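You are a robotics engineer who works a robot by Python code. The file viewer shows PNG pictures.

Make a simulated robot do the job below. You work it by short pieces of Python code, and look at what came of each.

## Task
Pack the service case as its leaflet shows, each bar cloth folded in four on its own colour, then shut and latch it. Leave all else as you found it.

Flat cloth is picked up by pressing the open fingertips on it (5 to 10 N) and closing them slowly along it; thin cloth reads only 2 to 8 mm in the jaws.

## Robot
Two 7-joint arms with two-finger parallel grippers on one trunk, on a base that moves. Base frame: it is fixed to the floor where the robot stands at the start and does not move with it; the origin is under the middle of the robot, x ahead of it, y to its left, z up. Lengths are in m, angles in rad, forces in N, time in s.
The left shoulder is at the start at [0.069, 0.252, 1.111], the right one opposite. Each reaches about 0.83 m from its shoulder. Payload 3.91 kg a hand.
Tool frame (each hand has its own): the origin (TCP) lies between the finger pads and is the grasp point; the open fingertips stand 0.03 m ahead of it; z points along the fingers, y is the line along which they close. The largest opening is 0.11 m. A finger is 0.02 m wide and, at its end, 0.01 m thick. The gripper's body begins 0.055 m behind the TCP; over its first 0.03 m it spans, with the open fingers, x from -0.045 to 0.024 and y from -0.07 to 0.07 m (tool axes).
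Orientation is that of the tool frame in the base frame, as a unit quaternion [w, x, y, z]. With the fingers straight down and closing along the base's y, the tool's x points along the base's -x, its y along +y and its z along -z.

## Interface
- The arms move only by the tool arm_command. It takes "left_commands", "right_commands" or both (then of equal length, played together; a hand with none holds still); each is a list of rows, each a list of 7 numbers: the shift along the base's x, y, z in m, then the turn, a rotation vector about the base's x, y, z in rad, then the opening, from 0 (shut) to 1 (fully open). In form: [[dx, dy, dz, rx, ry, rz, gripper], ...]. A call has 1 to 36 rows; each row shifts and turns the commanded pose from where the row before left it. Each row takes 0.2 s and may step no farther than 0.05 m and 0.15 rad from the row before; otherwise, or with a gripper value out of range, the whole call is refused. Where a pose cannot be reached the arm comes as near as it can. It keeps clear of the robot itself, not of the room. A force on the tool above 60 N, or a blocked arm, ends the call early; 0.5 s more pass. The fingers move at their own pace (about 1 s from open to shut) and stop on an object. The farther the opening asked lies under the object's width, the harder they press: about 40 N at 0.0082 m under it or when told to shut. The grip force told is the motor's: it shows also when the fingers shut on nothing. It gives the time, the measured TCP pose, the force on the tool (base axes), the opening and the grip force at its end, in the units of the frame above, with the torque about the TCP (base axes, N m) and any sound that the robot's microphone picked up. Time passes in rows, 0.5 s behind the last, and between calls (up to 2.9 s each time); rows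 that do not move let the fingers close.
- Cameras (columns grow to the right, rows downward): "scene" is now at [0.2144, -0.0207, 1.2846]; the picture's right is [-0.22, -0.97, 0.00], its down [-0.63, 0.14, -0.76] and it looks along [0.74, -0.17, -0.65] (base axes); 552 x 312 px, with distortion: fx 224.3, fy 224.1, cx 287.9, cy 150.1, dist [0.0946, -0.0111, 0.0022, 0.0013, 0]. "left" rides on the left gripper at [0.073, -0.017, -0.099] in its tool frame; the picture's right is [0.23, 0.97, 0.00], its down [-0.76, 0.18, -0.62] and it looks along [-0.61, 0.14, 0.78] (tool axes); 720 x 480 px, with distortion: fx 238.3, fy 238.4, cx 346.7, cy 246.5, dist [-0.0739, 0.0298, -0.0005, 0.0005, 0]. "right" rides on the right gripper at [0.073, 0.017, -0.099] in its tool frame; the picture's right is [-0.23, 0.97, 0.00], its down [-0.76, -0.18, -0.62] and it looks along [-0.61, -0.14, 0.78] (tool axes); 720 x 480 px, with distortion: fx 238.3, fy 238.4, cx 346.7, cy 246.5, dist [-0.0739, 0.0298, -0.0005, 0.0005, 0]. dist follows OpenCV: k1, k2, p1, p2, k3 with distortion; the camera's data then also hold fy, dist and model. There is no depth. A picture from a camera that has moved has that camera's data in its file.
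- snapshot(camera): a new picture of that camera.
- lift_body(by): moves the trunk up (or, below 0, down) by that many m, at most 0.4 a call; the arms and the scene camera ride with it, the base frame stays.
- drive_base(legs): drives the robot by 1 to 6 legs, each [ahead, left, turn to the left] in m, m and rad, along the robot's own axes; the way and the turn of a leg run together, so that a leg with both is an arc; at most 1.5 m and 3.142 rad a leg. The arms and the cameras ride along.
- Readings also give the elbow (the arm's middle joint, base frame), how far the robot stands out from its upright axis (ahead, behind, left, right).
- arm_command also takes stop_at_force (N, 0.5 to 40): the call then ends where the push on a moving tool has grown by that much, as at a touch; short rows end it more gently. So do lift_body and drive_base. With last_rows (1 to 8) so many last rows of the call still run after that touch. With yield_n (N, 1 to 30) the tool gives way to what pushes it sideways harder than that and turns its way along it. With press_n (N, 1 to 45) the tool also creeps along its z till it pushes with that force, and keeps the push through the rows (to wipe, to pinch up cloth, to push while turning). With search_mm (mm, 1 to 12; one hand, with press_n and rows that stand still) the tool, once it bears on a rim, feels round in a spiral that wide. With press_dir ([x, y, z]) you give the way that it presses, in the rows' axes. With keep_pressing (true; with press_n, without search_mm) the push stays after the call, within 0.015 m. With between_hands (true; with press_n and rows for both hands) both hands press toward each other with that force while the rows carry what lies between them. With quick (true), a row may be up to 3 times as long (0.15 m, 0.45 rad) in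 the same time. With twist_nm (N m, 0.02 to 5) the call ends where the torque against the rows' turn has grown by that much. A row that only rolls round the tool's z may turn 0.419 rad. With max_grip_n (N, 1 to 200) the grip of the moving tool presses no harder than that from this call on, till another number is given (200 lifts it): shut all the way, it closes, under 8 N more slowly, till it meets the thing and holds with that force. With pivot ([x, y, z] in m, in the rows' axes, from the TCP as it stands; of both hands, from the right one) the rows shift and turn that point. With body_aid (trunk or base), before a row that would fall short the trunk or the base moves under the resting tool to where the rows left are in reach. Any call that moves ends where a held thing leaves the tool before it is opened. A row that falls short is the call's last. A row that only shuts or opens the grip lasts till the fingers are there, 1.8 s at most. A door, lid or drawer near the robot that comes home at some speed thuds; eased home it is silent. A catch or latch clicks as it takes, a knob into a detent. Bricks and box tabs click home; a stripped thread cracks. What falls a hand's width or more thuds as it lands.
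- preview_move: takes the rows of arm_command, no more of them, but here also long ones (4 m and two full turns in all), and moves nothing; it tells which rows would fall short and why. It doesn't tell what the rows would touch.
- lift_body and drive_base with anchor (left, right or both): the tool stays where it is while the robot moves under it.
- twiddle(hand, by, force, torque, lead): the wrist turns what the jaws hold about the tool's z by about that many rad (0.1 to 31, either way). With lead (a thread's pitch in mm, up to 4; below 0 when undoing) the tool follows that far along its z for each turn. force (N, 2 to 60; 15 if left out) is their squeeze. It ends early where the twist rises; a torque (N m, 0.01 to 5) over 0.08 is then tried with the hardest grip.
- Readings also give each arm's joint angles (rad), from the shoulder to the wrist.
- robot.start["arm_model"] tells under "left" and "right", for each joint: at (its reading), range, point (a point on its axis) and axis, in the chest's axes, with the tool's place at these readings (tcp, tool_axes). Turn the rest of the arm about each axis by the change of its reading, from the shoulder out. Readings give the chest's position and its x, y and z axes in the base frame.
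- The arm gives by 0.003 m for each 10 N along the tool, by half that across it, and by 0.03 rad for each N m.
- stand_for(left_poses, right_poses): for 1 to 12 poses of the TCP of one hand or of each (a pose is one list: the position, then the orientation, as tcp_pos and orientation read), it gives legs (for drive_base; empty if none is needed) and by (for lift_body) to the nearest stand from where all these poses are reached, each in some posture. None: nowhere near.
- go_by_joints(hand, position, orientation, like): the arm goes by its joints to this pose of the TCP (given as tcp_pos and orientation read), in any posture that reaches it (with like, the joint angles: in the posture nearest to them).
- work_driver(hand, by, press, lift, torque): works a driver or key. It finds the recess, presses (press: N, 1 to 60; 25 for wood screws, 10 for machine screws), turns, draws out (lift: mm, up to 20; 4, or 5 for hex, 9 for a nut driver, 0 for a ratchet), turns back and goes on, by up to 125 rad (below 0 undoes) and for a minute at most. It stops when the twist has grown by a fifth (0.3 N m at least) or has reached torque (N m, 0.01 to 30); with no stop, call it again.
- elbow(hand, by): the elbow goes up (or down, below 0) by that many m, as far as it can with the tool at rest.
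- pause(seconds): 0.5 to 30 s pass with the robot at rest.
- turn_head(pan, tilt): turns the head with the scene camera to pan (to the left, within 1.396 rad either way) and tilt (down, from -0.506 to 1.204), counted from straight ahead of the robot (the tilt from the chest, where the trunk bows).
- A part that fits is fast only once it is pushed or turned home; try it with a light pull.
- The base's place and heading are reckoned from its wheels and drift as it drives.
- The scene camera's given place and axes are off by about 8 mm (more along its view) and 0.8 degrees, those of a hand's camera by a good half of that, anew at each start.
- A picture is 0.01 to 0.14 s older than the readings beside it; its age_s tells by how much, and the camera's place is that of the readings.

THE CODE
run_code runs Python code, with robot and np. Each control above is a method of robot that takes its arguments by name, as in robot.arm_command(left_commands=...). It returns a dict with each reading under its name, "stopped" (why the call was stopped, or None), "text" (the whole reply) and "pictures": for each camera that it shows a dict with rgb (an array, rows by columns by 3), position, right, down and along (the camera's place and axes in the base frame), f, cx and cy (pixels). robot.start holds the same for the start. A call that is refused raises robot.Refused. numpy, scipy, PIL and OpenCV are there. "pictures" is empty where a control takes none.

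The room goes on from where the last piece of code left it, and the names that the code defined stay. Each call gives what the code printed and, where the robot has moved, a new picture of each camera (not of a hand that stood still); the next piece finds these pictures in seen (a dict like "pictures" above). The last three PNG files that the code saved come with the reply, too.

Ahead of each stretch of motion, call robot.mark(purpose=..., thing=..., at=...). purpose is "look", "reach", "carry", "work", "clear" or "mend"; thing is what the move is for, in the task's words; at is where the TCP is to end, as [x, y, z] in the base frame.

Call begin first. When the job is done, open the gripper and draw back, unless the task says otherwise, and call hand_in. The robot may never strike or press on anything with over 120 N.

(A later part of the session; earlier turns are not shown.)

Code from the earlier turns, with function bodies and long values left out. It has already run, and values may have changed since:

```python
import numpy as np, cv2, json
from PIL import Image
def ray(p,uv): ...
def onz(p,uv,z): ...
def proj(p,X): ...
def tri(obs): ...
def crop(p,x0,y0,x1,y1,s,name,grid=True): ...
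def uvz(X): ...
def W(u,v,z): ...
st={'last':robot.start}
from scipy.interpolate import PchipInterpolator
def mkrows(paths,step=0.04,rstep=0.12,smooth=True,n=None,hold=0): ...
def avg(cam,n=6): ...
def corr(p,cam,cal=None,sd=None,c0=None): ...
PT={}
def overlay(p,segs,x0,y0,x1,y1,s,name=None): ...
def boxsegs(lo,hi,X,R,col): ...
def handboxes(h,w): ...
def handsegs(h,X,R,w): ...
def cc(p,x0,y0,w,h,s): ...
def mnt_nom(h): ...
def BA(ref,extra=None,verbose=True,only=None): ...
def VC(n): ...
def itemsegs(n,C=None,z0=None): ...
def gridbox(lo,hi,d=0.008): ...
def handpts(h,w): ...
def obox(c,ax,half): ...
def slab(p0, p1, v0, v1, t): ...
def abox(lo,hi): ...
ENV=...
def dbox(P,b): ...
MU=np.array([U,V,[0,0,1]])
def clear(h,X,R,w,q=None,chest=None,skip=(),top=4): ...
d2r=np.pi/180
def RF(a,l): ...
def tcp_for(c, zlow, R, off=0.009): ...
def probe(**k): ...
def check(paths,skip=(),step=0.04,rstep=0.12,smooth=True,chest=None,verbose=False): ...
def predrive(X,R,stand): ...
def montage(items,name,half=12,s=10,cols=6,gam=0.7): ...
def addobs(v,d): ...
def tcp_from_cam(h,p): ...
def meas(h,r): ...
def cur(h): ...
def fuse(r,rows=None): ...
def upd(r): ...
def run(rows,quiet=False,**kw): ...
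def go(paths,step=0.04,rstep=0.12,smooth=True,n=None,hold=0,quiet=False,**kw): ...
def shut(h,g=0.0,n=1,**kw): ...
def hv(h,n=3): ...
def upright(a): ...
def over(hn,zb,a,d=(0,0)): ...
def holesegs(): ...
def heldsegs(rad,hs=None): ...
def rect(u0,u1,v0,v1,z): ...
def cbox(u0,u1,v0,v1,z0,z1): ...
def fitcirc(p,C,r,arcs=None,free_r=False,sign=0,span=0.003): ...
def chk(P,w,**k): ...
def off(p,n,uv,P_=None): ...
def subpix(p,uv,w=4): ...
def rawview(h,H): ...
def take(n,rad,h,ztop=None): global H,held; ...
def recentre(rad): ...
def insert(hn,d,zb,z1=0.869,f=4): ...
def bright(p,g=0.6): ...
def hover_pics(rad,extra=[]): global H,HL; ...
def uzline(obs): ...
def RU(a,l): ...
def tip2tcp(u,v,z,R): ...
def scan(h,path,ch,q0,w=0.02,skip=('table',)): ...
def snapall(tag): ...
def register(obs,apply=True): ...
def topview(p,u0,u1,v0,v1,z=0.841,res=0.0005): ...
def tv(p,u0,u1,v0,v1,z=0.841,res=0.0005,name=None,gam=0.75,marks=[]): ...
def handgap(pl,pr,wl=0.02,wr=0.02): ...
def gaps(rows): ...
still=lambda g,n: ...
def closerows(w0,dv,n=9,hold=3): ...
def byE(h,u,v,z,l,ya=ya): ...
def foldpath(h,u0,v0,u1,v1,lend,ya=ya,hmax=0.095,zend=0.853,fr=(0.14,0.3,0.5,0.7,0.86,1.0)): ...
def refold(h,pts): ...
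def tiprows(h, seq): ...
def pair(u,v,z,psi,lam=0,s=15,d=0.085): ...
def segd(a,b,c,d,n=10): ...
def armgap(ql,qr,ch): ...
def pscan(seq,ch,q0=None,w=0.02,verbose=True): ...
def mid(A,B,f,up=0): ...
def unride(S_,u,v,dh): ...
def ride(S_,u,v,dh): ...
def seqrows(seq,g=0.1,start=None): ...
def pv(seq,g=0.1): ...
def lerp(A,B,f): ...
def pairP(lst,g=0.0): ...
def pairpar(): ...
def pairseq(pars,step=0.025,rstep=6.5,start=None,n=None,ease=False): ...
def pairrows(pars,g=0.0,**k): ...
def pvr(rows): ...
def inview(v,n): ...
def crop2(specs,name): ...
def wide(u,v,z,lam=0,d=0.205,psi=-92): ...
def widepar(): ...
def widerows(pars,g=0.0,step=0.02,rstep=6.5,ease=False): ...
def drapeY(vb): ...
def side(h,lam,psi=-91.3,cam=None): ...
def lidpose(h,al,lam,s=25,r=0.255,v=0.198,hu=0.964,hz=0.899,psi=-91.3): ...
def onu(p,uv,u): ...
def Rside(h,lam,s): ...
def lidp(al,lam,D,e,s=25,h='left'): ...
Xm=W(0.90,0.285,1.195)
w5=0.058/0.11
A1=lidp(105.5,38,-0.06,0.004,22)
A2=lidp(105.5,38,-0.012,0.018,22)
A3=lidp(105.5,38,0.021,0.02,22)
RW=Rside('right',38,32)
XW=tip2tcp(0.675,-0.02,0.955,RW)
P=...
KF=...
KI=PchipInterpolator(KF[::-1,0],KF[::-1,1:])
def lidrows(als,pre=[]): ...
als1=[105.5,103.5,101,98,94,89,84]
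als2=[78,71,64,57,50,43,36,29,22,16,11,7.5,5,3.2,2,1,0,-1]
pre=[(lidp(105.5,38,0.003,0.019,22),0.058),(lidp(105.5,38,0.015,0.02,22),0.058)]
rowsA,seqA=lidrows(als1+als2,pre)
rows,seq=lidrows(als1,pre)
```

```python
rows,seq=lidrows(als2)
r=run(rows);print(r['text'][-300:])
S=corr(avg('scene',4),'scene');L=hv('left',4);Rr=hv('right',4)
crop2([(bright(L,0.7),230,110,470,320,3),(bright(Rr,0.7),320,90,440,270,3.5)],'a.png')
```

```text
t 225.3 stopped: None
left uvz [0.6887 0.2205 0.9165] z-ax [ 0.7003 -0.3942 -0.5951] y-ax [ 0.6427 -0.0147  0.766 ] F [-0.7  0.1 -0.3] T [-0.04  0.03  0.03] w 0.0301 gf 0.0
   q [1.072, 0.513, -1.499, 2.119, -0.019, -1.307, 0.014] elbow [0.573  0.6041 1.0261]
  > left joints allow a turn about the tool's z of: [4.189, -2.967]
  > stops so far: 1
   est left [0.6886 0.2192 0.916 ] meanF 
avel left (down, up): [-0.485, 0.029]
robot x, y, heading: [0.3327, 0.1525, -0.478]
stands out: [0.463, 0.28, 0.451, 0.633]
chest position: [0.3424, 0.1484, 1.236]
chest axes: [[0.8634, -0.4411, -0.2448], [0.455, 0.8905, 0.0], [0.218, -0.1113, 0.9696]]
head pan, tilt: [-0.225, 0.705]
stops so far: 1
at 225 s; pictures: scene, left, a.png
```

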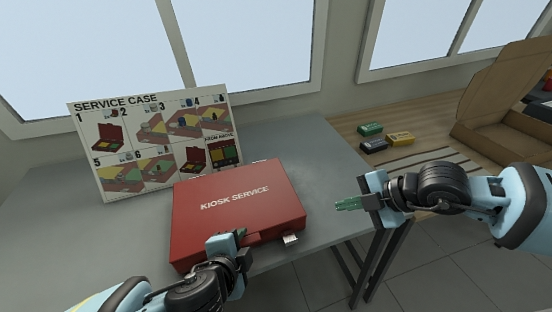

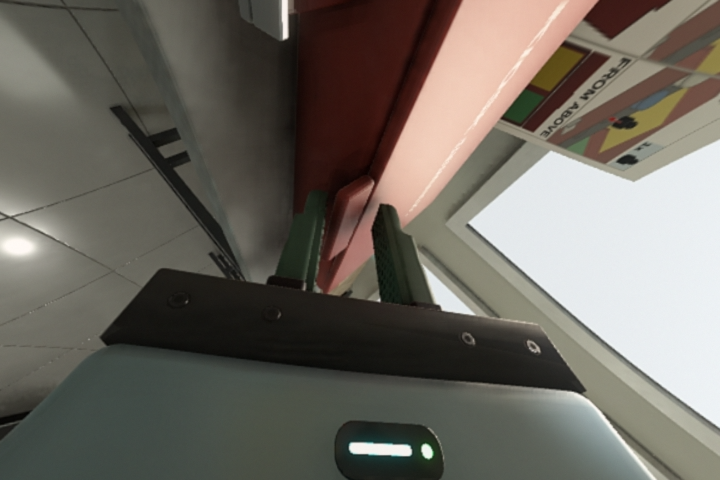

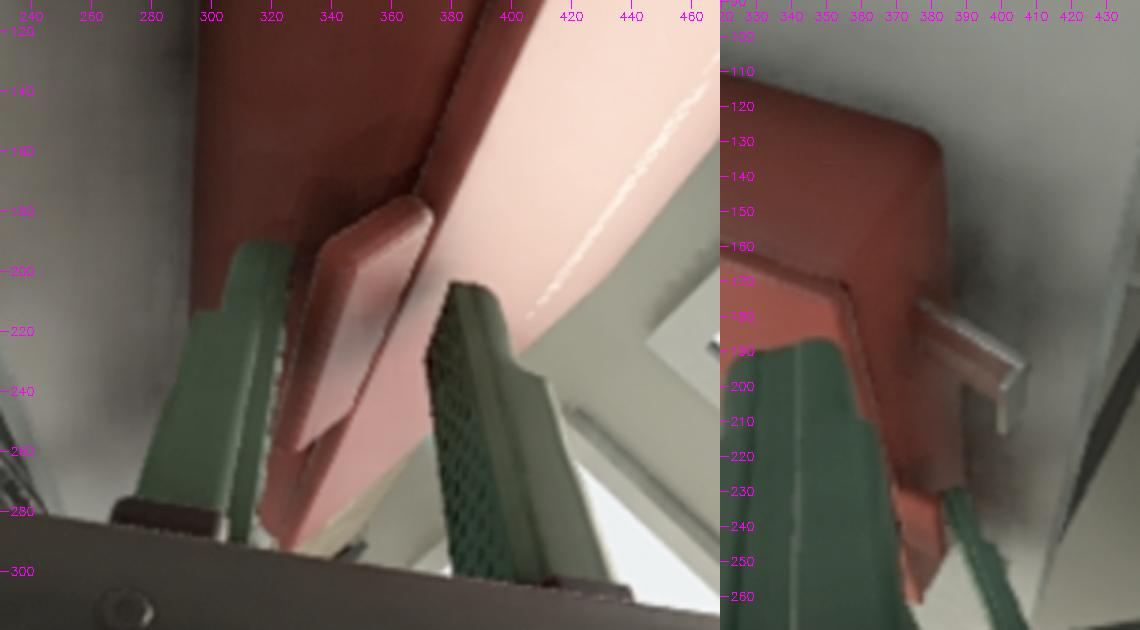

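```python
S=corr(avg('scene',16),'scene');L=hv('left',8)
TLp,TRp,BLp=PT['leafTL'],PT['leafTR'],PT['leafBL']
def rect(p,a0,a1,b0,b1,n=900):
    m=int(n*(b1-b0)*np.linalg.norm(BLp-TLp)/((a1-a0)*np.linalg.norm(TRp-TLp)))
    A,B=np.meshgrid(np.linspace(a0,a1,n),np.linspace(b0,b1,m))
    X=TLp+A[...,None]*(TRp-TLp)+B[...,None]*(BLp-TLp);uv=proj(p,X.reshape(-1,3)).reshape(m,n,2).astype(np.float32)
    return cv2.remap(p['rgb'],uv[...,0],uv[...,1],cv2.INTER_CUBIC)
Image.fromarray(rect(S,-0.02,1.02,-0.02,1.02,1200)).save('a.png')
Image.fromarray(rect(L,0.45,1.03,0.1,1.02,800)).save('b.png')
```

```text
at 225 s; pictures: a.png, b.png
```

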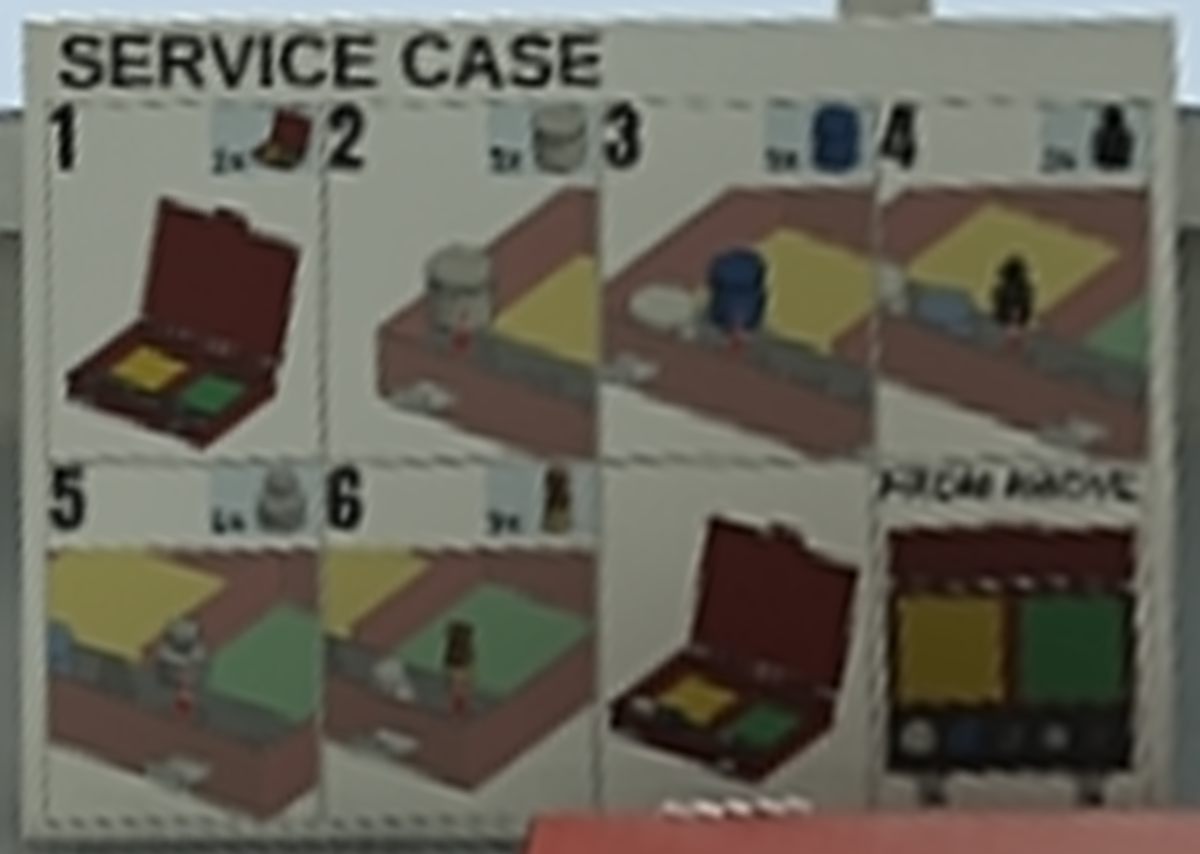

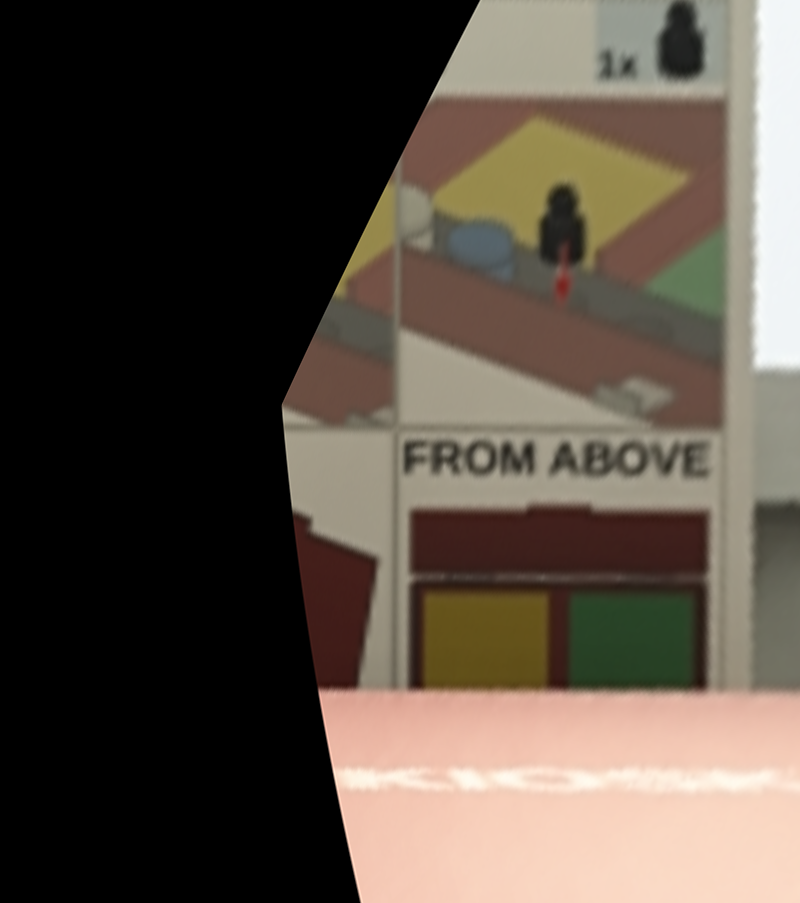

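```python
Rr=hv('right',8)
crop2([(bright(S,0.7),272,222,312,252,10),(bright(Rr,0.7),345,160,420,230,7),(bright(L,0.7),230,0,310,50,5)],'a.png')
def boxsegs(c,hs,ang=-0.0238):
    ex=np.array([np.cos(ang),np.sin(ang),0]);ey=np.array([-np.sin(ang),np.cos(ang),0]);ez=np.array([0,0,1.]);o=[]
    P_=lambda a,b,d:W(*(np.array(c)+a*hs[0]*ex+b*hs[1]*ey+d*hs[2]*ez))
    for d in(-1,1): o.append(np.array([P_(-1,-1,d),P_(1,-1,d),P_(1,1,d),P_(-1,1,d),P_(-1,-1,d)]))
    for a in(-1,1):
        for b in(-1,1): o.append(np.array([P_(a,b,-1),P_(a,b,1)]))
    return [(np.concatenate([np.linspace(x[i],x[i+1],12) for i in range(len(x)-1)]),(0,255,255)) for x in o]
segs=boxsegs((0.8347,0.205,0.9),(0.1245,0.1645,0.003))
a=overlay(bright(S,0.7),segs,160,150,320,285,4);b=overlay(bright(Rr,0.7),segs,180,70,420,270,2.7)
Image.fromarray(np.hstack([a,b])).save('b.png')
```

```text
at 225 s; pictures: a.png, b.png
```

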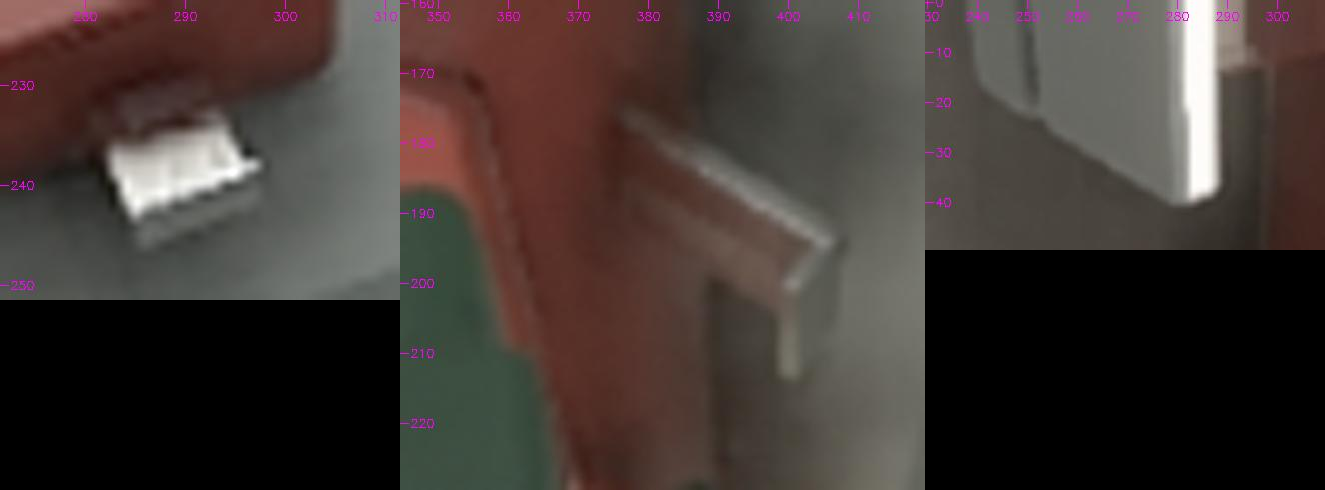

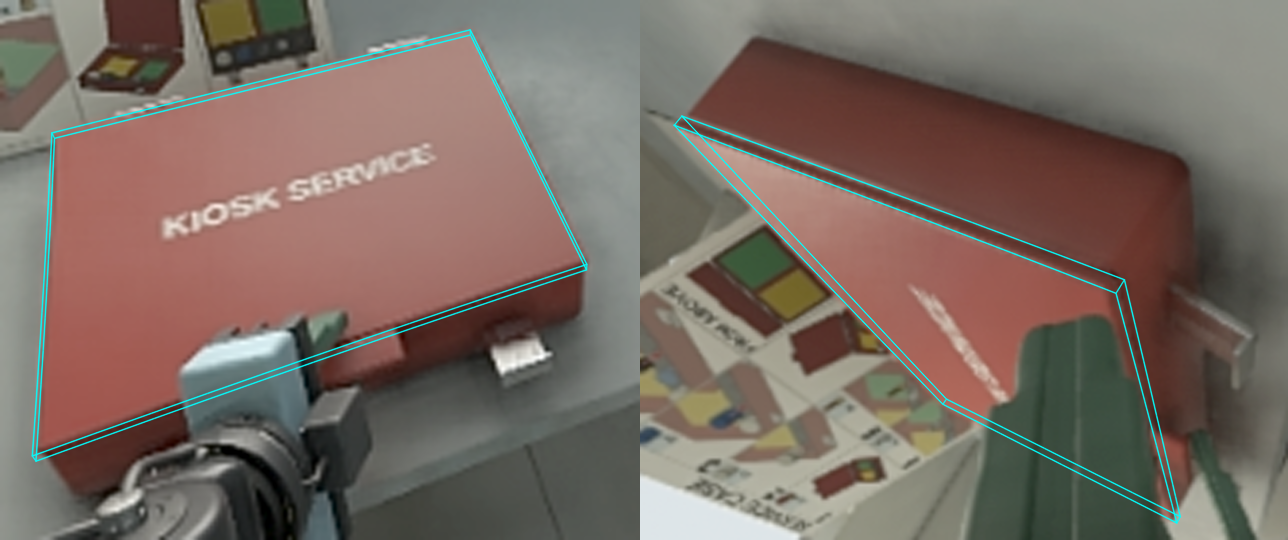

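```python
for k,o in {'lipR':[(S,(297.3,237.8)),(Rr,(400.3,200.7))],'lipL':[(S,(285,243.3)),(Rr,(400.2,213.3))],'tipBR':[(S,(297.3,241.5)),(Rr,(407.3,194))],'root':[(S,(291,229)),(Rr,(376.5,176))]}.items():
    X,e=tri(o);print(k,uvz(X),e)
def onv(p,uv,v):
    o,d=ray(p,uv);o_,d_=uvz(o),MU@d;return o_+d_*(v-o_[1])/d_[1]
for uv in[(376.5,174.5),(376,177.5),(407.3,193.5),(403,194.5),(400.3,200.7)]: print(uv,onv(Rr,uv,0.085).round(4))
for uv in[(285,40.5),(243,17.5),(295,12.5)]: print(uv,onv(L,uv,0.2965).round(4))
print(uvz(onz(Rr,(354,172),0.899)),uvz(onz(Rr,(383,130),0.8405)))
```

```text
lipR [0.6678 0.0853 0.8868] [0.3, 0.8]
lipL [0.6678 0.1182 0.8852] [0.7, 1.4]
tipBR [0.6647 0.0865 0.8758] [0.4, 0.9]
root [0.706  0.0866 0.8683] [0.4, 0.9]
(376.5, 174.5) [0.7072 0.085  0.8679]
(376, 177.5) [0.7058 0.085  0.8717]
(407.3, 193.5) [0.6655 0.085  0.8765]
(403, 194.5) [0.6691 0.085  0.8794]
(400.3, 200.7) [0.6684 0.085  0.8873]
(285, 40.5) [0.6715 0.2965 0.8881]
(243, 17.5) [0.6686 0.2965 0.8758]
(295, 12.5) [0.6835 0.2965 0.8767]
[0.7099 0.0413 0.899 ] [0.7101 0.0464 0.8405]
at 225 s; pictures: none, as the robot has not moved
```

```python
Rc_=ENV['cF'][1]
ENV['lid']=(np.array([0.8347,0.205,0.9005]),Rc_,np.array([0.1245,0.1645,0.0035]))
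ENV['tab']=(np.array([0.701,0.206,0.903]),Rc_,np.array([0.011,0.036,0.003]))
LH={'right':(0.707,0.1015),'left':(0.712,0.312)};LZ=0.870;SL={'right':32,'left':20};LAM=50
for h,(u_,v_) in LH.items():
    ENV['lat'+h[0]]=(np.array([u_-0.021,v_,0.876]),Rc_,np.array([0.021,0.016,0.003]));ENV['lip'+h[0]]=(np.array([u_-0.0395,v_,0.882]),Rc_,np.array([0.002,0.016,0.006]))
f_=np.array([np.sin(LAM*d2r),-np.cos(LAM*d2r)]);n_=np.array([np.cos(LAM*d2r),np.sin(LAM*d2r)])
def latT(h,beta,back=0,off=0):
    b=beta*d2r;H=np.array([LH[h][0],LZ]);er=np.array([-np.cos(b),np.sin(b)]);et=np.array([-np.sin(b),-np.cos(b)]);sl=0.01*np.sin(SL[h]*d2r)
    if beta<=40: T=H+0.0415*er+0.002*et-n_*0.009+f_*(0.016-sl)
    else: T=H+0.0295*er+0.006*et-n_*0.005+f_*(0.004-sl)
    return T-f_*back-n_*off
def latp(h,beta,back=0,off=0,du=0):
    T=latT(h,beta,back,off);sg=1 if h=='left' else -1;R=Rside(h,LAM,SL[h])
    return (tip2tcp(T[0]+du,LH[h][1]+sg*(-0.006+back*np.tan(SL[h]*d2r)*0.5),T[1],R),R)
for h in LH: print(h,[latT(h,b).round(4) for b in(10,25,40,41,60,75,90)])
Xl,Rl=cur('left');RL=Rside('left',LAM,SL['left'])
P={'left':[(Xl-0.024*Rl[:,2]+W(-0.004,0,0),Rl,0.27),(tip2tcp(0.656,0.265,0.903,RL),RL,0.05),(*latp('left',10,0.028,0.005),0),(*latp('left',10,0,0.005),0)],
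   'right':[(tip2tcp(0.665,0.005,0.938,Rside('right',41,32)),Rside('right',41,32),0),(tip2tcp(0.648,0.06,0.90,Rside('right',47,32)),Rside('right',47,32),0),(*latp('right',10,0.028,0.005),0),(*latp('right',10,0,0.005),0)]}
rows=mkrows(P,step=0.022);print(gaps(rows));pvr(rows);check(P,step=0.01)
sw=[{h:latp(h,b) for h in LH} for b in(10,30,50,70,90)]
print(pv([{h:P[h][i][:2] for h in P} for i in range(4)]+sw,0.0));pscan(sw[::2],None,w=0)
```

```text
right [array([0.6682, 0.8615]), array([0.671, 0.872]), array([0.6763, 0.8814]), array([0.6766, 0.8818]), array([0.6828, 0.8896]), array([0.6894, 0.8939]), array([0.6968, 0.8965])]
left [array([0.6746, 0.8603]), array([0.6774, 0.8707]), array([0.6828, 0.8802]), array([0.683 , 0.8806]), array([0.6893, 0.8883]), array([0.6958, 0.8927]), array([0.7032, 0.8953])]
[(0.204, 0.419), (0.193, 0.409), (0.188, 0.402), (0.187, 0.399), (0.187, 0.398), (0.192, 0.402), (0.197, 0.407), (0.191, 0.401), (0.181, 0.391)]
9 rows: every row is in reach
left 19 rows; ik err 0.0 q [ 0.95  0.8  -1.59  2.27 -0.22 -1.22  0.11] [(-0.001, 'fing', 'latl', 18), (-0.001, 'fing', 'lipl', 18), (0.005, 'fing', 'tab', 0), (0.01, 'fing', 'lid', 0)]
right 19 rows; ik err 0.0 q [ 0.55  0.82 -0.98  2.13 -2.82  0.62  2.43] [(-0.002, 'fing', 'latr', 18), (-0.001, 'fing', 'lipr', 18), (0.046, 'fing', 'lid', 7), (0.048, 'fing', 'cF', 7)]
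every row is in reach
  l [0.653 0.317 0.878] [ 0.95  0.8  -1.57  2.28 -0.2  -1.22  0.1 ] 0.0 0.0 [(-0.002, 'fing', 'latl')]
  r [0.648 0.092 0.878] [ 0.48  0.77 -0.87  2.13 -2.74  0.66  2.3 ] 0.0 0.0 [(-0.002, 'fing', 'latr')]
     gap (0.181, 0.391) [np.float64(0.391), np.float64(0.362), np.float64(0.37), np.float64(0.33)]
  l [0.664 0.317 0.903] [ 1.    0.81 -1.54  2.32 -0.12 -1.24  0.06] 0.0 0.0 [(-0.003, 'fing', 'latl')]
  r [0.659 0.092 0.902] [ 0.54  0.77 -0.86  2.16 -2.69  0.72  2.3 ] 0.0 0.0 [(-0.003, 'fing', 'latr')]
     gap (0.181, 0.391) [np.float64(0.391), np.float64(0.362), np.float64(0.37), np.float64(0.33)]
  l [0.682 0.317 0.913] [ 1.04  0.82 -1.51  2.3  -0.05 -1.22  0.04] 0.0 0.0 [(0.0, 'fing', 'lid')]
  r [0.677 0.092 0.913] [ 0.6   0.76 -0.87  2.13 -2.64  0.74  2.29] 0.0 0.0 [(0.001, 'fing', 'lid')]
     gap (0.181, 0.391) [np.float64(0.391), np.float64(0.362), np.float64(0.37), np.float64(0.33)]
at 225 s; pictures: scene
```

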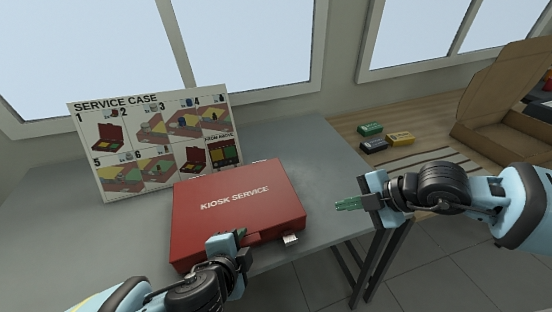

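```python
for h in P:
    P[h][2]=(*latp(h,10,0.028,0.007),0);P[h][3]=(*latp(h,10,0.001,0.007),0)
rows=mkrows(P,step=0.02);check(P,step=0.01)
for h in rows:
    w=rows[h].pop();rows[h]+=[[x*0.6 for x in w[:6]]+[0],[x*0.4 for x in w[:6]]+[0]]
if pvr(rows):
    robot.mark(purpose='reach',thing='latches of the service case',at=[float(x) for x in P['right'][3][0]])
    r=run(rows)
    for h in LH: print(h,uvz(cur(h)[0]-P[h][3][0]))
    L=hv('left',4);Rr=hv('right',4)
    crop2([(bright(L,0.7),280,120,460,290,3.3),(bright(Rr,0.7),230,110,410,280,3.3)],'a.png')
```

```text
left 19 rows; ik err 0.0 q [ 0.95  0.8  -1.59  2.28 -0.22 -1.23  0.12] [(0.0, 'fing', 'latl', 18), (0.001, 'fing', 'lipl', 18), (0.005, 'fing', 'tab', 0), (0.01, 'fing', 'lid', 0)]
right 19 rows; ik err 0.0 q [ 0.55  0.82 -0.98  2.13 -2.83  0.62  2.44] [(-0.001, 'fing', 'latr', 18), (0.0, 'fing', 'lipr', 18), (0.046, 'fing', 'lid', 7), (0.051, 'fing', 'cF', 6)]
11 rows: every row is in reach
t 228.0 stopped: None
left uvz [0.6469 0.3177 0.8727] z-ax [ 0.7105 -0.3617 -0.6036] y-ax [ 0.6424 -0.0168  0.7662] F [-0.2  0.2  0.4] T [ 0.01 -0.01 -0.01] w 0.0 gf 31.3
   q [0.955, 0.798, -1.606, 2.267, -0.225, -1.216, 0.124] elbow [0.5253 0.6897 1.0411]
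right uvz [0.6446 0.0921 0.8751] z-ax [ 0.6598  0.5159 -0.5464] y-ax [-0.6444  0.0145 -0.7645] F [-0.1  0.4  0. ] T [ 0.02 -0.02  0.01] w 0.0 gf 29.3
   q [0.429, 0.752, -0.826, 2.128, -2.721, 0.66, 2.244] elbow [ 0.2968 -0.219   0.9833]
  > left joints allow a turn about the tool's z of: [3.84, -4.363]
  > right joints allow a turn about the tool's z of: [1.745, -5.411]
  > stops so far: 1
   est left [0.6479 0.3175 0.873 ] meanF 
   est right [0.6439 0.0918 0.8739] meanF 
right [0.0009 0.0001 0.0008]
left [-0.0002  0.0005 -0.0007]
at 228 s; pictures: scene, right, left, a.png
```

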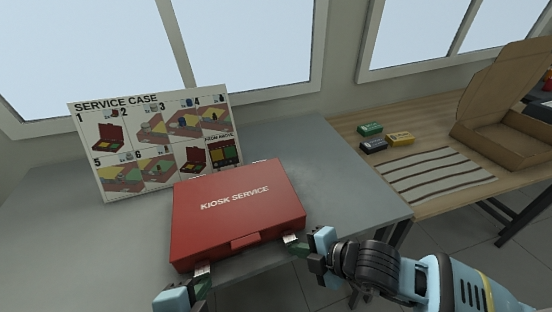

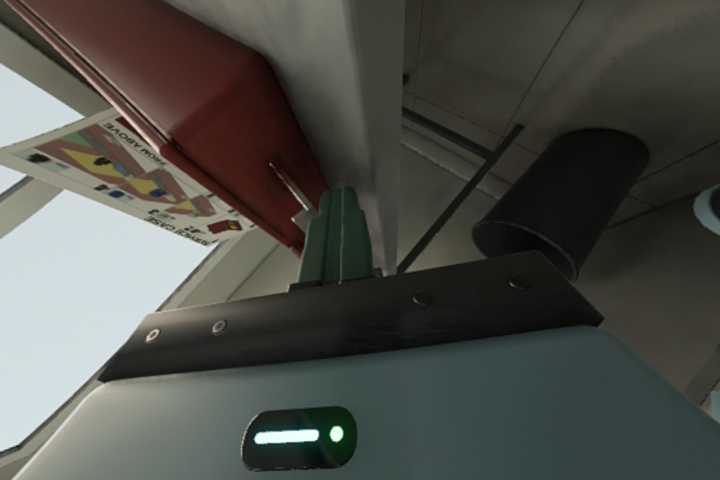

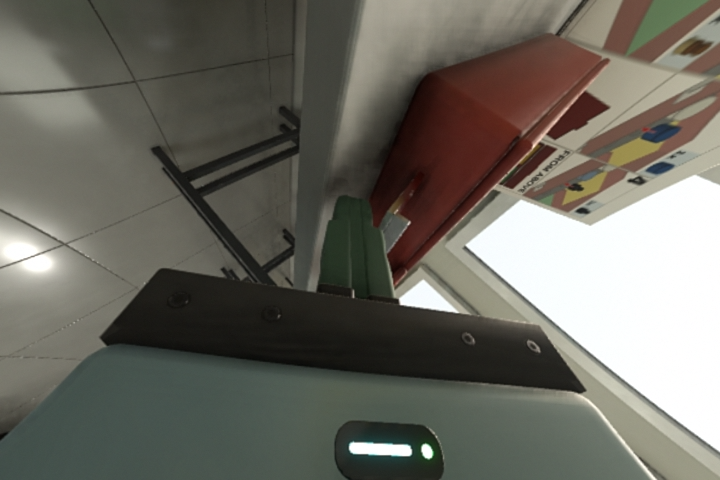

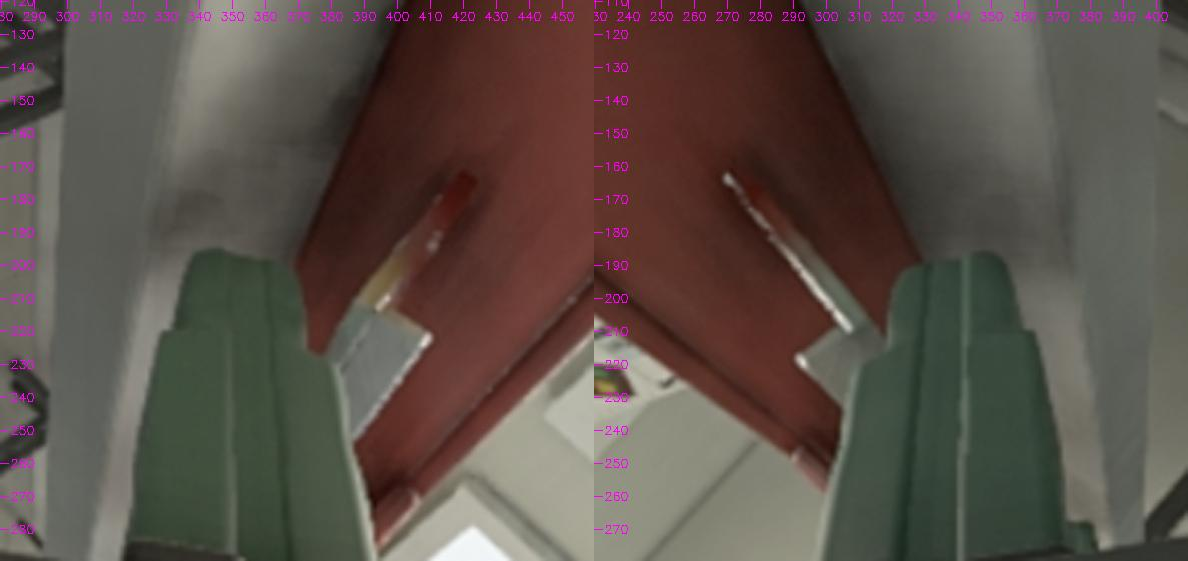

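```python
seq=[{h:latp(h,b) for h in LH} for b in(12,22,32,41,50,58,66)]
rows=seqrows(seq,0.0)
robot.mark(purpose='work',thing='latches of the service case',at=[float(x) for x in latp('right',90)[0]])
r=run(rows,stop_at_force=5)
for h in LH: print(h,uvz(cur(h)[0]-seq[-1][h][0]))
L=hv('left',4);Rr=hv('right',4)
crop2([(bright(L,0.7),280,110,460,280,3.3),(bright(Rr,0.7),230,110,410,280,3.3)],'a.png')
```

```text
t 230.2 stopped: None
right uvz [0.6667 0.0935 0.9088] z-ax [ 0.6654  0.5126 -0.5428] y-ax [-0.6371  0.0109 -0.7707] F [ 0.1 -0.4 -0.6] T [-0.    0.01  0.03] w 0.0 gf 29.2
   q [0.531, 0.747, -0.82, 2.157, -2.655, 0.745, 2.251] elbow [ 0.3216 -0.2185  0.9908]
left uvz [0.6707 0.3178 0.9095] z-ax [ 0.7108 -0.3594 -0.6047] y-ax [ 0.6425 -0.018   0.766 ] F [-0.8 -0.5  0.1] T [-0.01 -0.01  0.02] w 0.0 gf 30.7
   q [1.037, 0.815, -1.546, 2.313, -0.086, -1.236, 0.065] elbow [0.5392 0.6928 1.0549]
  > left joints allow a turn about the tool's z of: [3.84, -4.189]
  > right joints allow a turn about the tool's z of: [1.745, -5.585]
  > stops so far: 1
   est right [0.6661 0.0923 0.9084] meanF 
   est left [0.6709 0.3172 0.9085] meanF 
right [0.0006 0.0002 0.0005]
left [0.0005 0.0004 0.0001]
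at 230 s; pictures: scene, right, left, a.png
```

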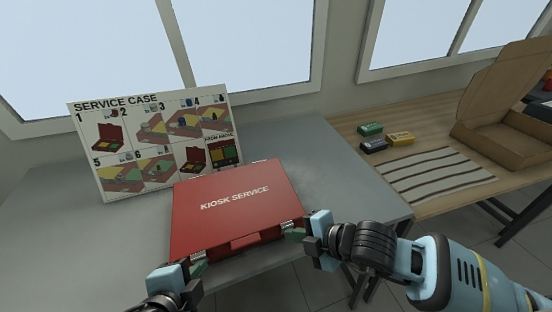

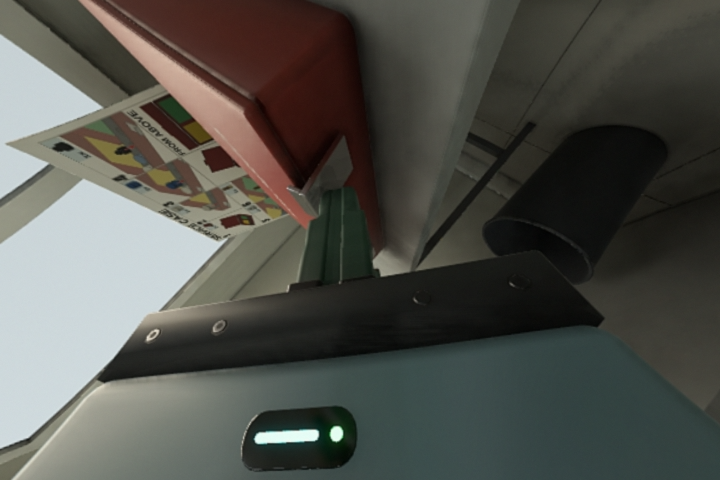

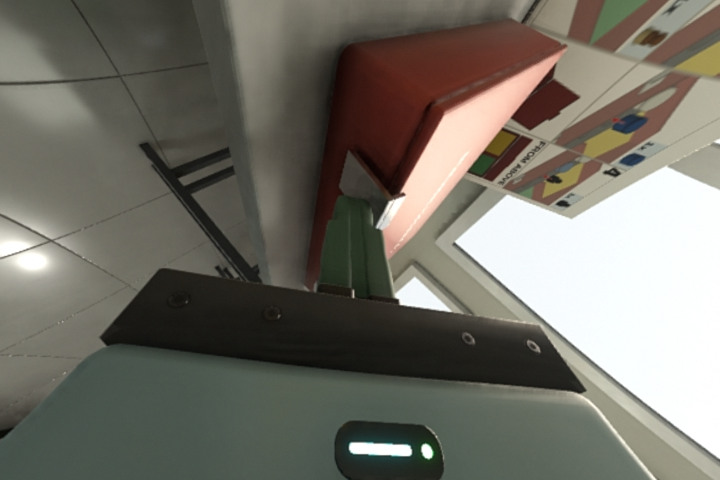

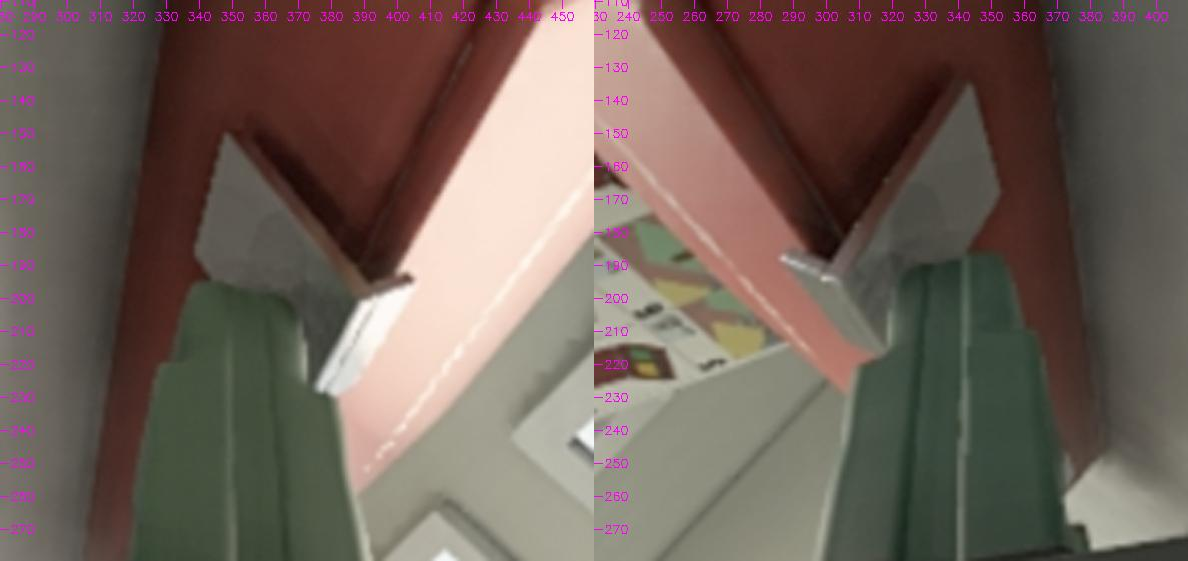

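```python
seq=[{'right':latp('right',b,du=d)} for b,d in[(72,0),(77,0),(81,0),(85,0),(88,0),(90,0.0005),(90,0.002),(90,0.003)]]
r=run(seqrows(seq,0.0),stop_at_force=5)
print(uvz(cur('right')[0]-latp('right',90)[0]));print(r['text'])
Rr=hv('right',4);crop(bright(Rr,0.7),230,90,410,260,4,'a.png')
```

```text
t 232.2 stopped: stopped in row 7 (right hand): the force on the tool changed by as much as was asked; the commanded pose now lies on the row's line, as far along as the tool got
right uvz [0.6726 0.0922 0.9136] z-ax [ 0.6596  0.5141 -0.5483] y-ax [-0.6458  0.0144 -0.7634] F [-2.4  0.3 -0.6] T [0.01 0.01 0.02] w 0.0 gf 29.6
   q [0.557, 0.738, -0.819, 2.143, -2.618, 0.759, 2.241] elbow [ 0.3261 -0.2206  0.9909]
  > right joints allow a turn about the tool's z of: [1.745, -5.76]
  > heard: click
  > stops so far: 1
  > stopped in row 7 (right hand): the force on the tool changed by as much as was asked; the commanded pose now lies on the row's line, as far along as the tool got
   est right [0.6737 0.0917 0.9133] meanF 
[-0.0032 -0.0004  0.0005]
time: 232.2
left_tcp_pos: [0.7375, 0.0826, 0.9072]
left_orientation: [0.431, 0.775, 0.449, 0.109]
left_force: [0.2, 0.8, 0.3]
left_wrist_torque: [-0.01, 0.04, 0.02]
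left_grip_width: 0.0
left_grasp_force: 30.6
left_joint angles: [1.037, 0.815, -1.548, 2.313, -0.087, -1.236, 0.065]
left_elbow: [0.7345, 0.4808, 1.0549]
right_tcp_pos: [0.6662, -0.1306, 0.9136]
right_orientation: [0.436, -0.594, 0.649, -0.189]
right_force: [-2.2, 1.1, -0.6]
right_wrist_torque: [0.01, 0.01, 0.02]
right_grip_width: 0.0
right_grasp_force: 29.6
right_joint angles: [0.557, 0.738, -0.819, 2.143, -2.618, 0.759, 2.241]
right_elbow: [0.2371, -0.3143, 0.9909]
right joints allow a turn about the tool's z of: [1.745, -5.76]
trunk travel left (down, up): [-0.485, 0.03]
robot x, y, heading: [0.3327, 0.1525, -0.478]
stands out: [0.452, 0.28, 0.538, 0.538]
chest position: [0.3418, 0.1486, 1.2368]
chest axes: [[0.8634, -0.4411, -0.2449], [0.4549, 0.8905, 0.0], [0.2181, -0.1114, 0.9695]]
head pan, tilt: [-0.225, 0.705]
heard: click
stops so far: 1
stopped in row 7 (right hand): the force on the tool changed by as much as was asked; the commanded pose now lies on the row's line, as far along as the tool got
at 232 s; pictures: scene, right, a.png
```

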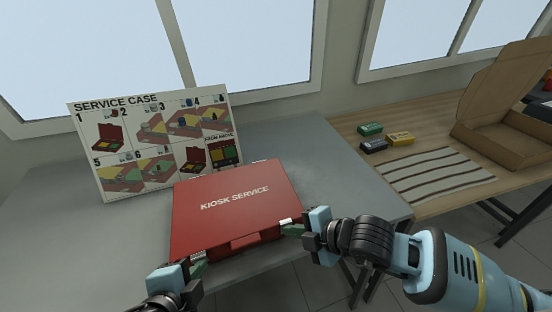

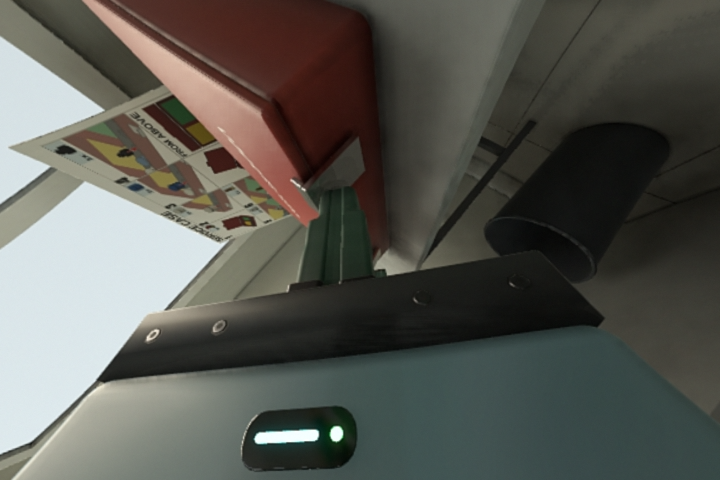

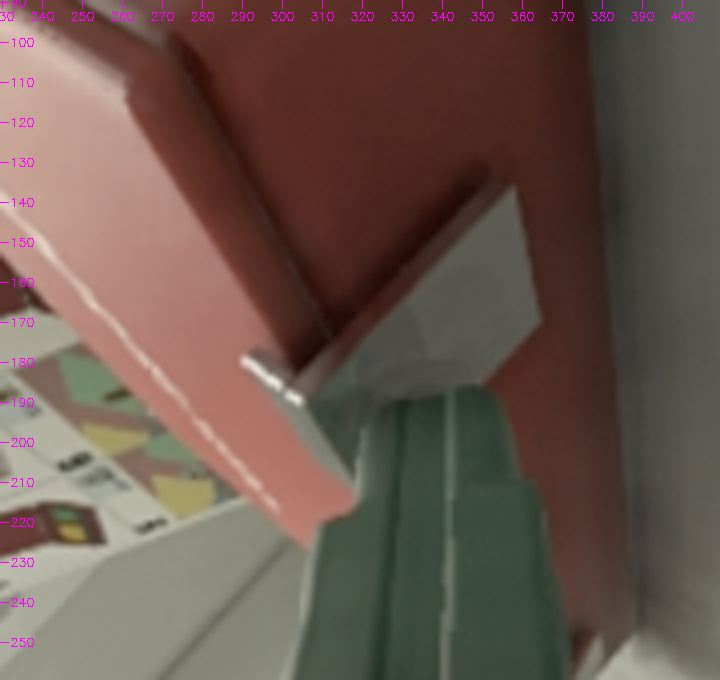

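```python
robot.mark(purpose='work',thing='latches of the service case',at=[float(x) for x in latp('left',90)[0]])
seq=[{'left':latp('left',b,du=d)} for b,d in[(72,0),(77,0),(81,0),(85,0),(88,0),(90,0.0005),(90,0.002),(90,0.003)]]
r=run(seqrows(seq,0.0),stop_at_force=5)
print(uvz(cur('left')[0]-latp('left',90)[0]))
L=hv('left',6);Rr=hv('right',6)
crop2([(bright(L,0.7),300,120,440,250,4.3),(bright(Rr,0.7),250,110,390,240,4.3)],'a.png')
```

```text
t 234.0 stopped: stopped in row 7 (left hand): the force on the tool changed by as much as was asked; the commanded pose now lies on the row's line, as far along as the tool got
left uvz [0.6791 0.3178 0.914 ] z-ax [ 0.7098 -0.3608 -0.605 ] y-ax [ 0.6434 -0.0175  0.7653] F [-2.3  0.7 -1. ] T [0.04 0.04 0.  ] w 0.0 gf 31.1
   q [1.052, 0.817, -1.532, 2.306, -0.054, -1.229, 0.052] elbow [0.5433 0.6946 1.06  ]
  > left joints allow a turn about the tool's z of: [4.014, -4.189]
  > heard: click
  > stops so far: 1
  > stopped in row 7 (left hand): the force on the tool changed by as much as was asked; the commanded pose now lies on the row's line, as far along as the tool got
   est left [0.6791 0.3178 0.913 ] meanF 
[-0.0028  0.0011 -0.0004]
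at 234 s; pictures: scene, left, a.png
```

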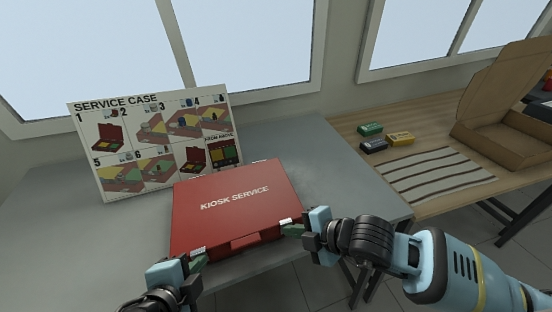

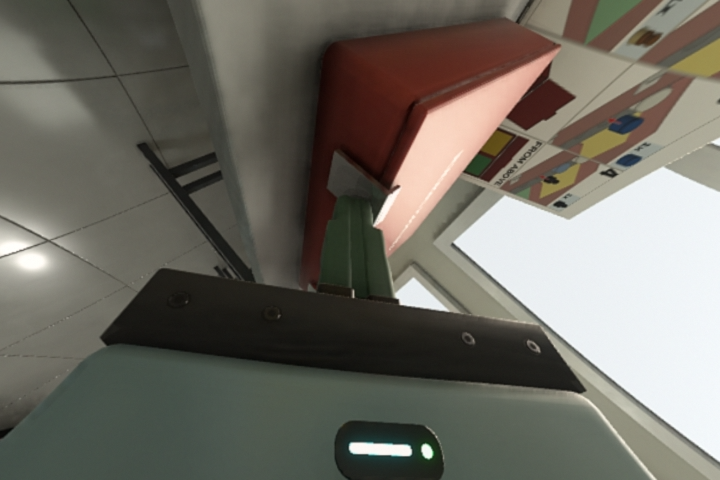

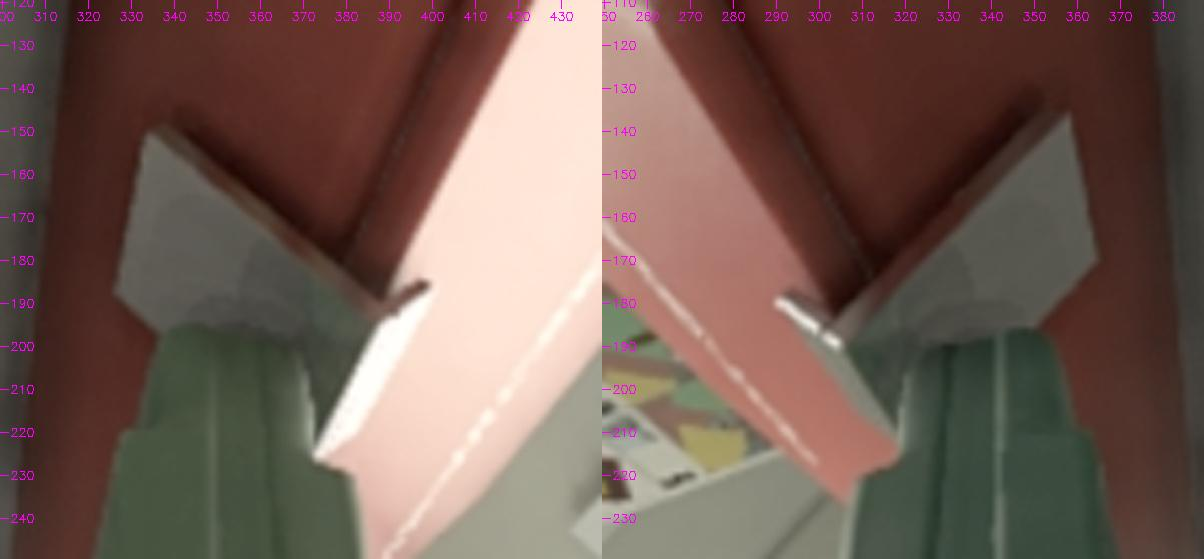

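```python
for p,a,b,v in[(L,(333.3,150),(388,194),0.3275),(Rr,(358,136),(305,190),0.0858)]:
    A_,B_=onv(p,a,v),onv(p,b,v);d=B_-A_;print(A_.round(4),B_.round(4),np.degrees(np.arctan2(d[2],-d[0])))
P={}
for h,sg in(('left',1),('right',-1)):
    X,R=cur(h)
    P[h]=[(X+W(-0.02,sg*0.008,0.008),R,0.0),(X+W(-0.04,sg*0.03,0.04),Rside(h,43,SL[h]),0.4),(X+W(-0.05,sg*0.06,0.09),Rside(h,34,SL[h]),1.0)]
rows=mkrows(P,step=0.022,hold=1);check(P);ok=pvr(rows)
```

```text
[0.7094 0.3275 0.8655] [0.711  0.3275 0.9081] 92.05942668194574
[0.7022 0.0858 0.8664] [0.7026 0.0858 0.9086] 90.57612176296954
left 4 rows; ik err 0.025 q [ 2.37  0.76 -2.57  2.51  0.51 -0.79  0.62] [(0.007, 'fing', 'lipl', 0), (0.015, 'fing', 'latl', 0), (0.106, 'fing', 'lid', 3)]
right 4 rows; ik err 0.0 q [ 0.71  1.02 -0.67  2.37 -2.09  1.04  2.34] [(0.007, 'fing', 'lipr', 0), (0.016, 'fing', 'latr', 0), (0.107, 'fing', 'lid', 3)]
7 rows: left hand would fall short: row 4, 5, 6 (row 4: joint 4 at its end (1 is at the shoulder); short by 0.022 m and 0.052 rad; the last pose is in reach with the trunk moved by -0.3 m; with body_aid the robot looks for a place from which the rows are in reach)
at 234 s; pictures: scene
```

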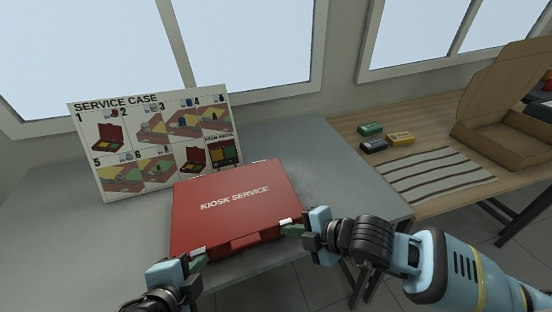

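```python
X,R=cur('left')
P['left']=[(X+W(-0.02,0.003,0.005),R,0.0),(X+W(-0.045,0.006,0.015),Rside('left',41,16),0.4),(X+W(-0.07,0.01,0.03),Rside('left',27,10),1.0)]
X,R=cur('right')
P['right']=[(X+W(-0.02,-0.008,0.008),R,0.0),(X+W(-0.045,-0.03,0.025),Rside('right',43,32),0.4),(X+W(-0.065,-0.06,0.05),Rside('right',34,32),1.0)]
rows=mkrows(P,step=0.02,hold=1);check(P,step=0.02);print(gaps(rows)[-1])
if pvr(rows):
    robot.mark(purpose='clear',thing='service case',at=[float(x) for x in P['right'][-1][0]])
    r=run(rows)
    S=corr(avg('scene',8),'scene');L=hv('left',4);Rr=hv('right',4)
    overlay(bright(S,0.7),segs,150,140,330,295,5,'a.png')
```

```text
left 6 rows; ik err 0.0 q [ 1.13  0.73 -1.41  2.48  0.52 -1.66  0.08] [(0.005, 'fing', 'lipl', 0), (0.01, 'fing', 'latl', 0), (0.043, 'fing', 'lid', 3)]
right 6 rows; ik err 0.0 q [ 0.6   1.04 -0.71  2.37 -2.19  0.93  2.32] [(0.007, 'fing', 'lipr', 0), (0.013, 'fing', 'latr', 0), (0.063, 'fing', 'lid', 4), (0.069, 'fing', 'cF', 4)]
(0.248, 0.43)
7 rows: every row is in reach
t 236.0 stopped: None
left uvz [0.6072 0.3266 0.9453] z-ax [ 0.443  -0.1836 -0.8775] y-ax [ 0.8904 -0.0239  0.4545] F [-0.8 -0.3  0.2] T [ 0.03 -0.01  0.  ] w 0.1098 gf 0.1
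   q [1.115, 0.712, -1.388, 2.478, 0.517, -1.681, 0.073] elbow [0.5677 0.6625 1.0628]
right uvz [0.6098 0.032  0.9622] z-ax [ 0.4874  0.5178 -0.7031] y-ax [-0.829   0.0216 -0.5588] F [-0.1 -0.4 -1. ] T [ 0.   -0.01  0.01] w 0.11 gf 0.0
   q [0.593, 1.047, -0.709, 2.365, -2.187, 0.93, 2.32] elbow [ 0.3015 -0.2873  1.0649]
  > left joints allow a turn about the tool's z of: [4.014, -3.84]
  > right joints allow a turn about the tool's z of: [1.396, -6.283]
  > stops so far: 1
   est left [0.6085 0.3269 0.9438] meanF 
   est right [0.609  0.0315 0.963 ] meanF
at 236 s; pictures: scene, right, left, a.png
```

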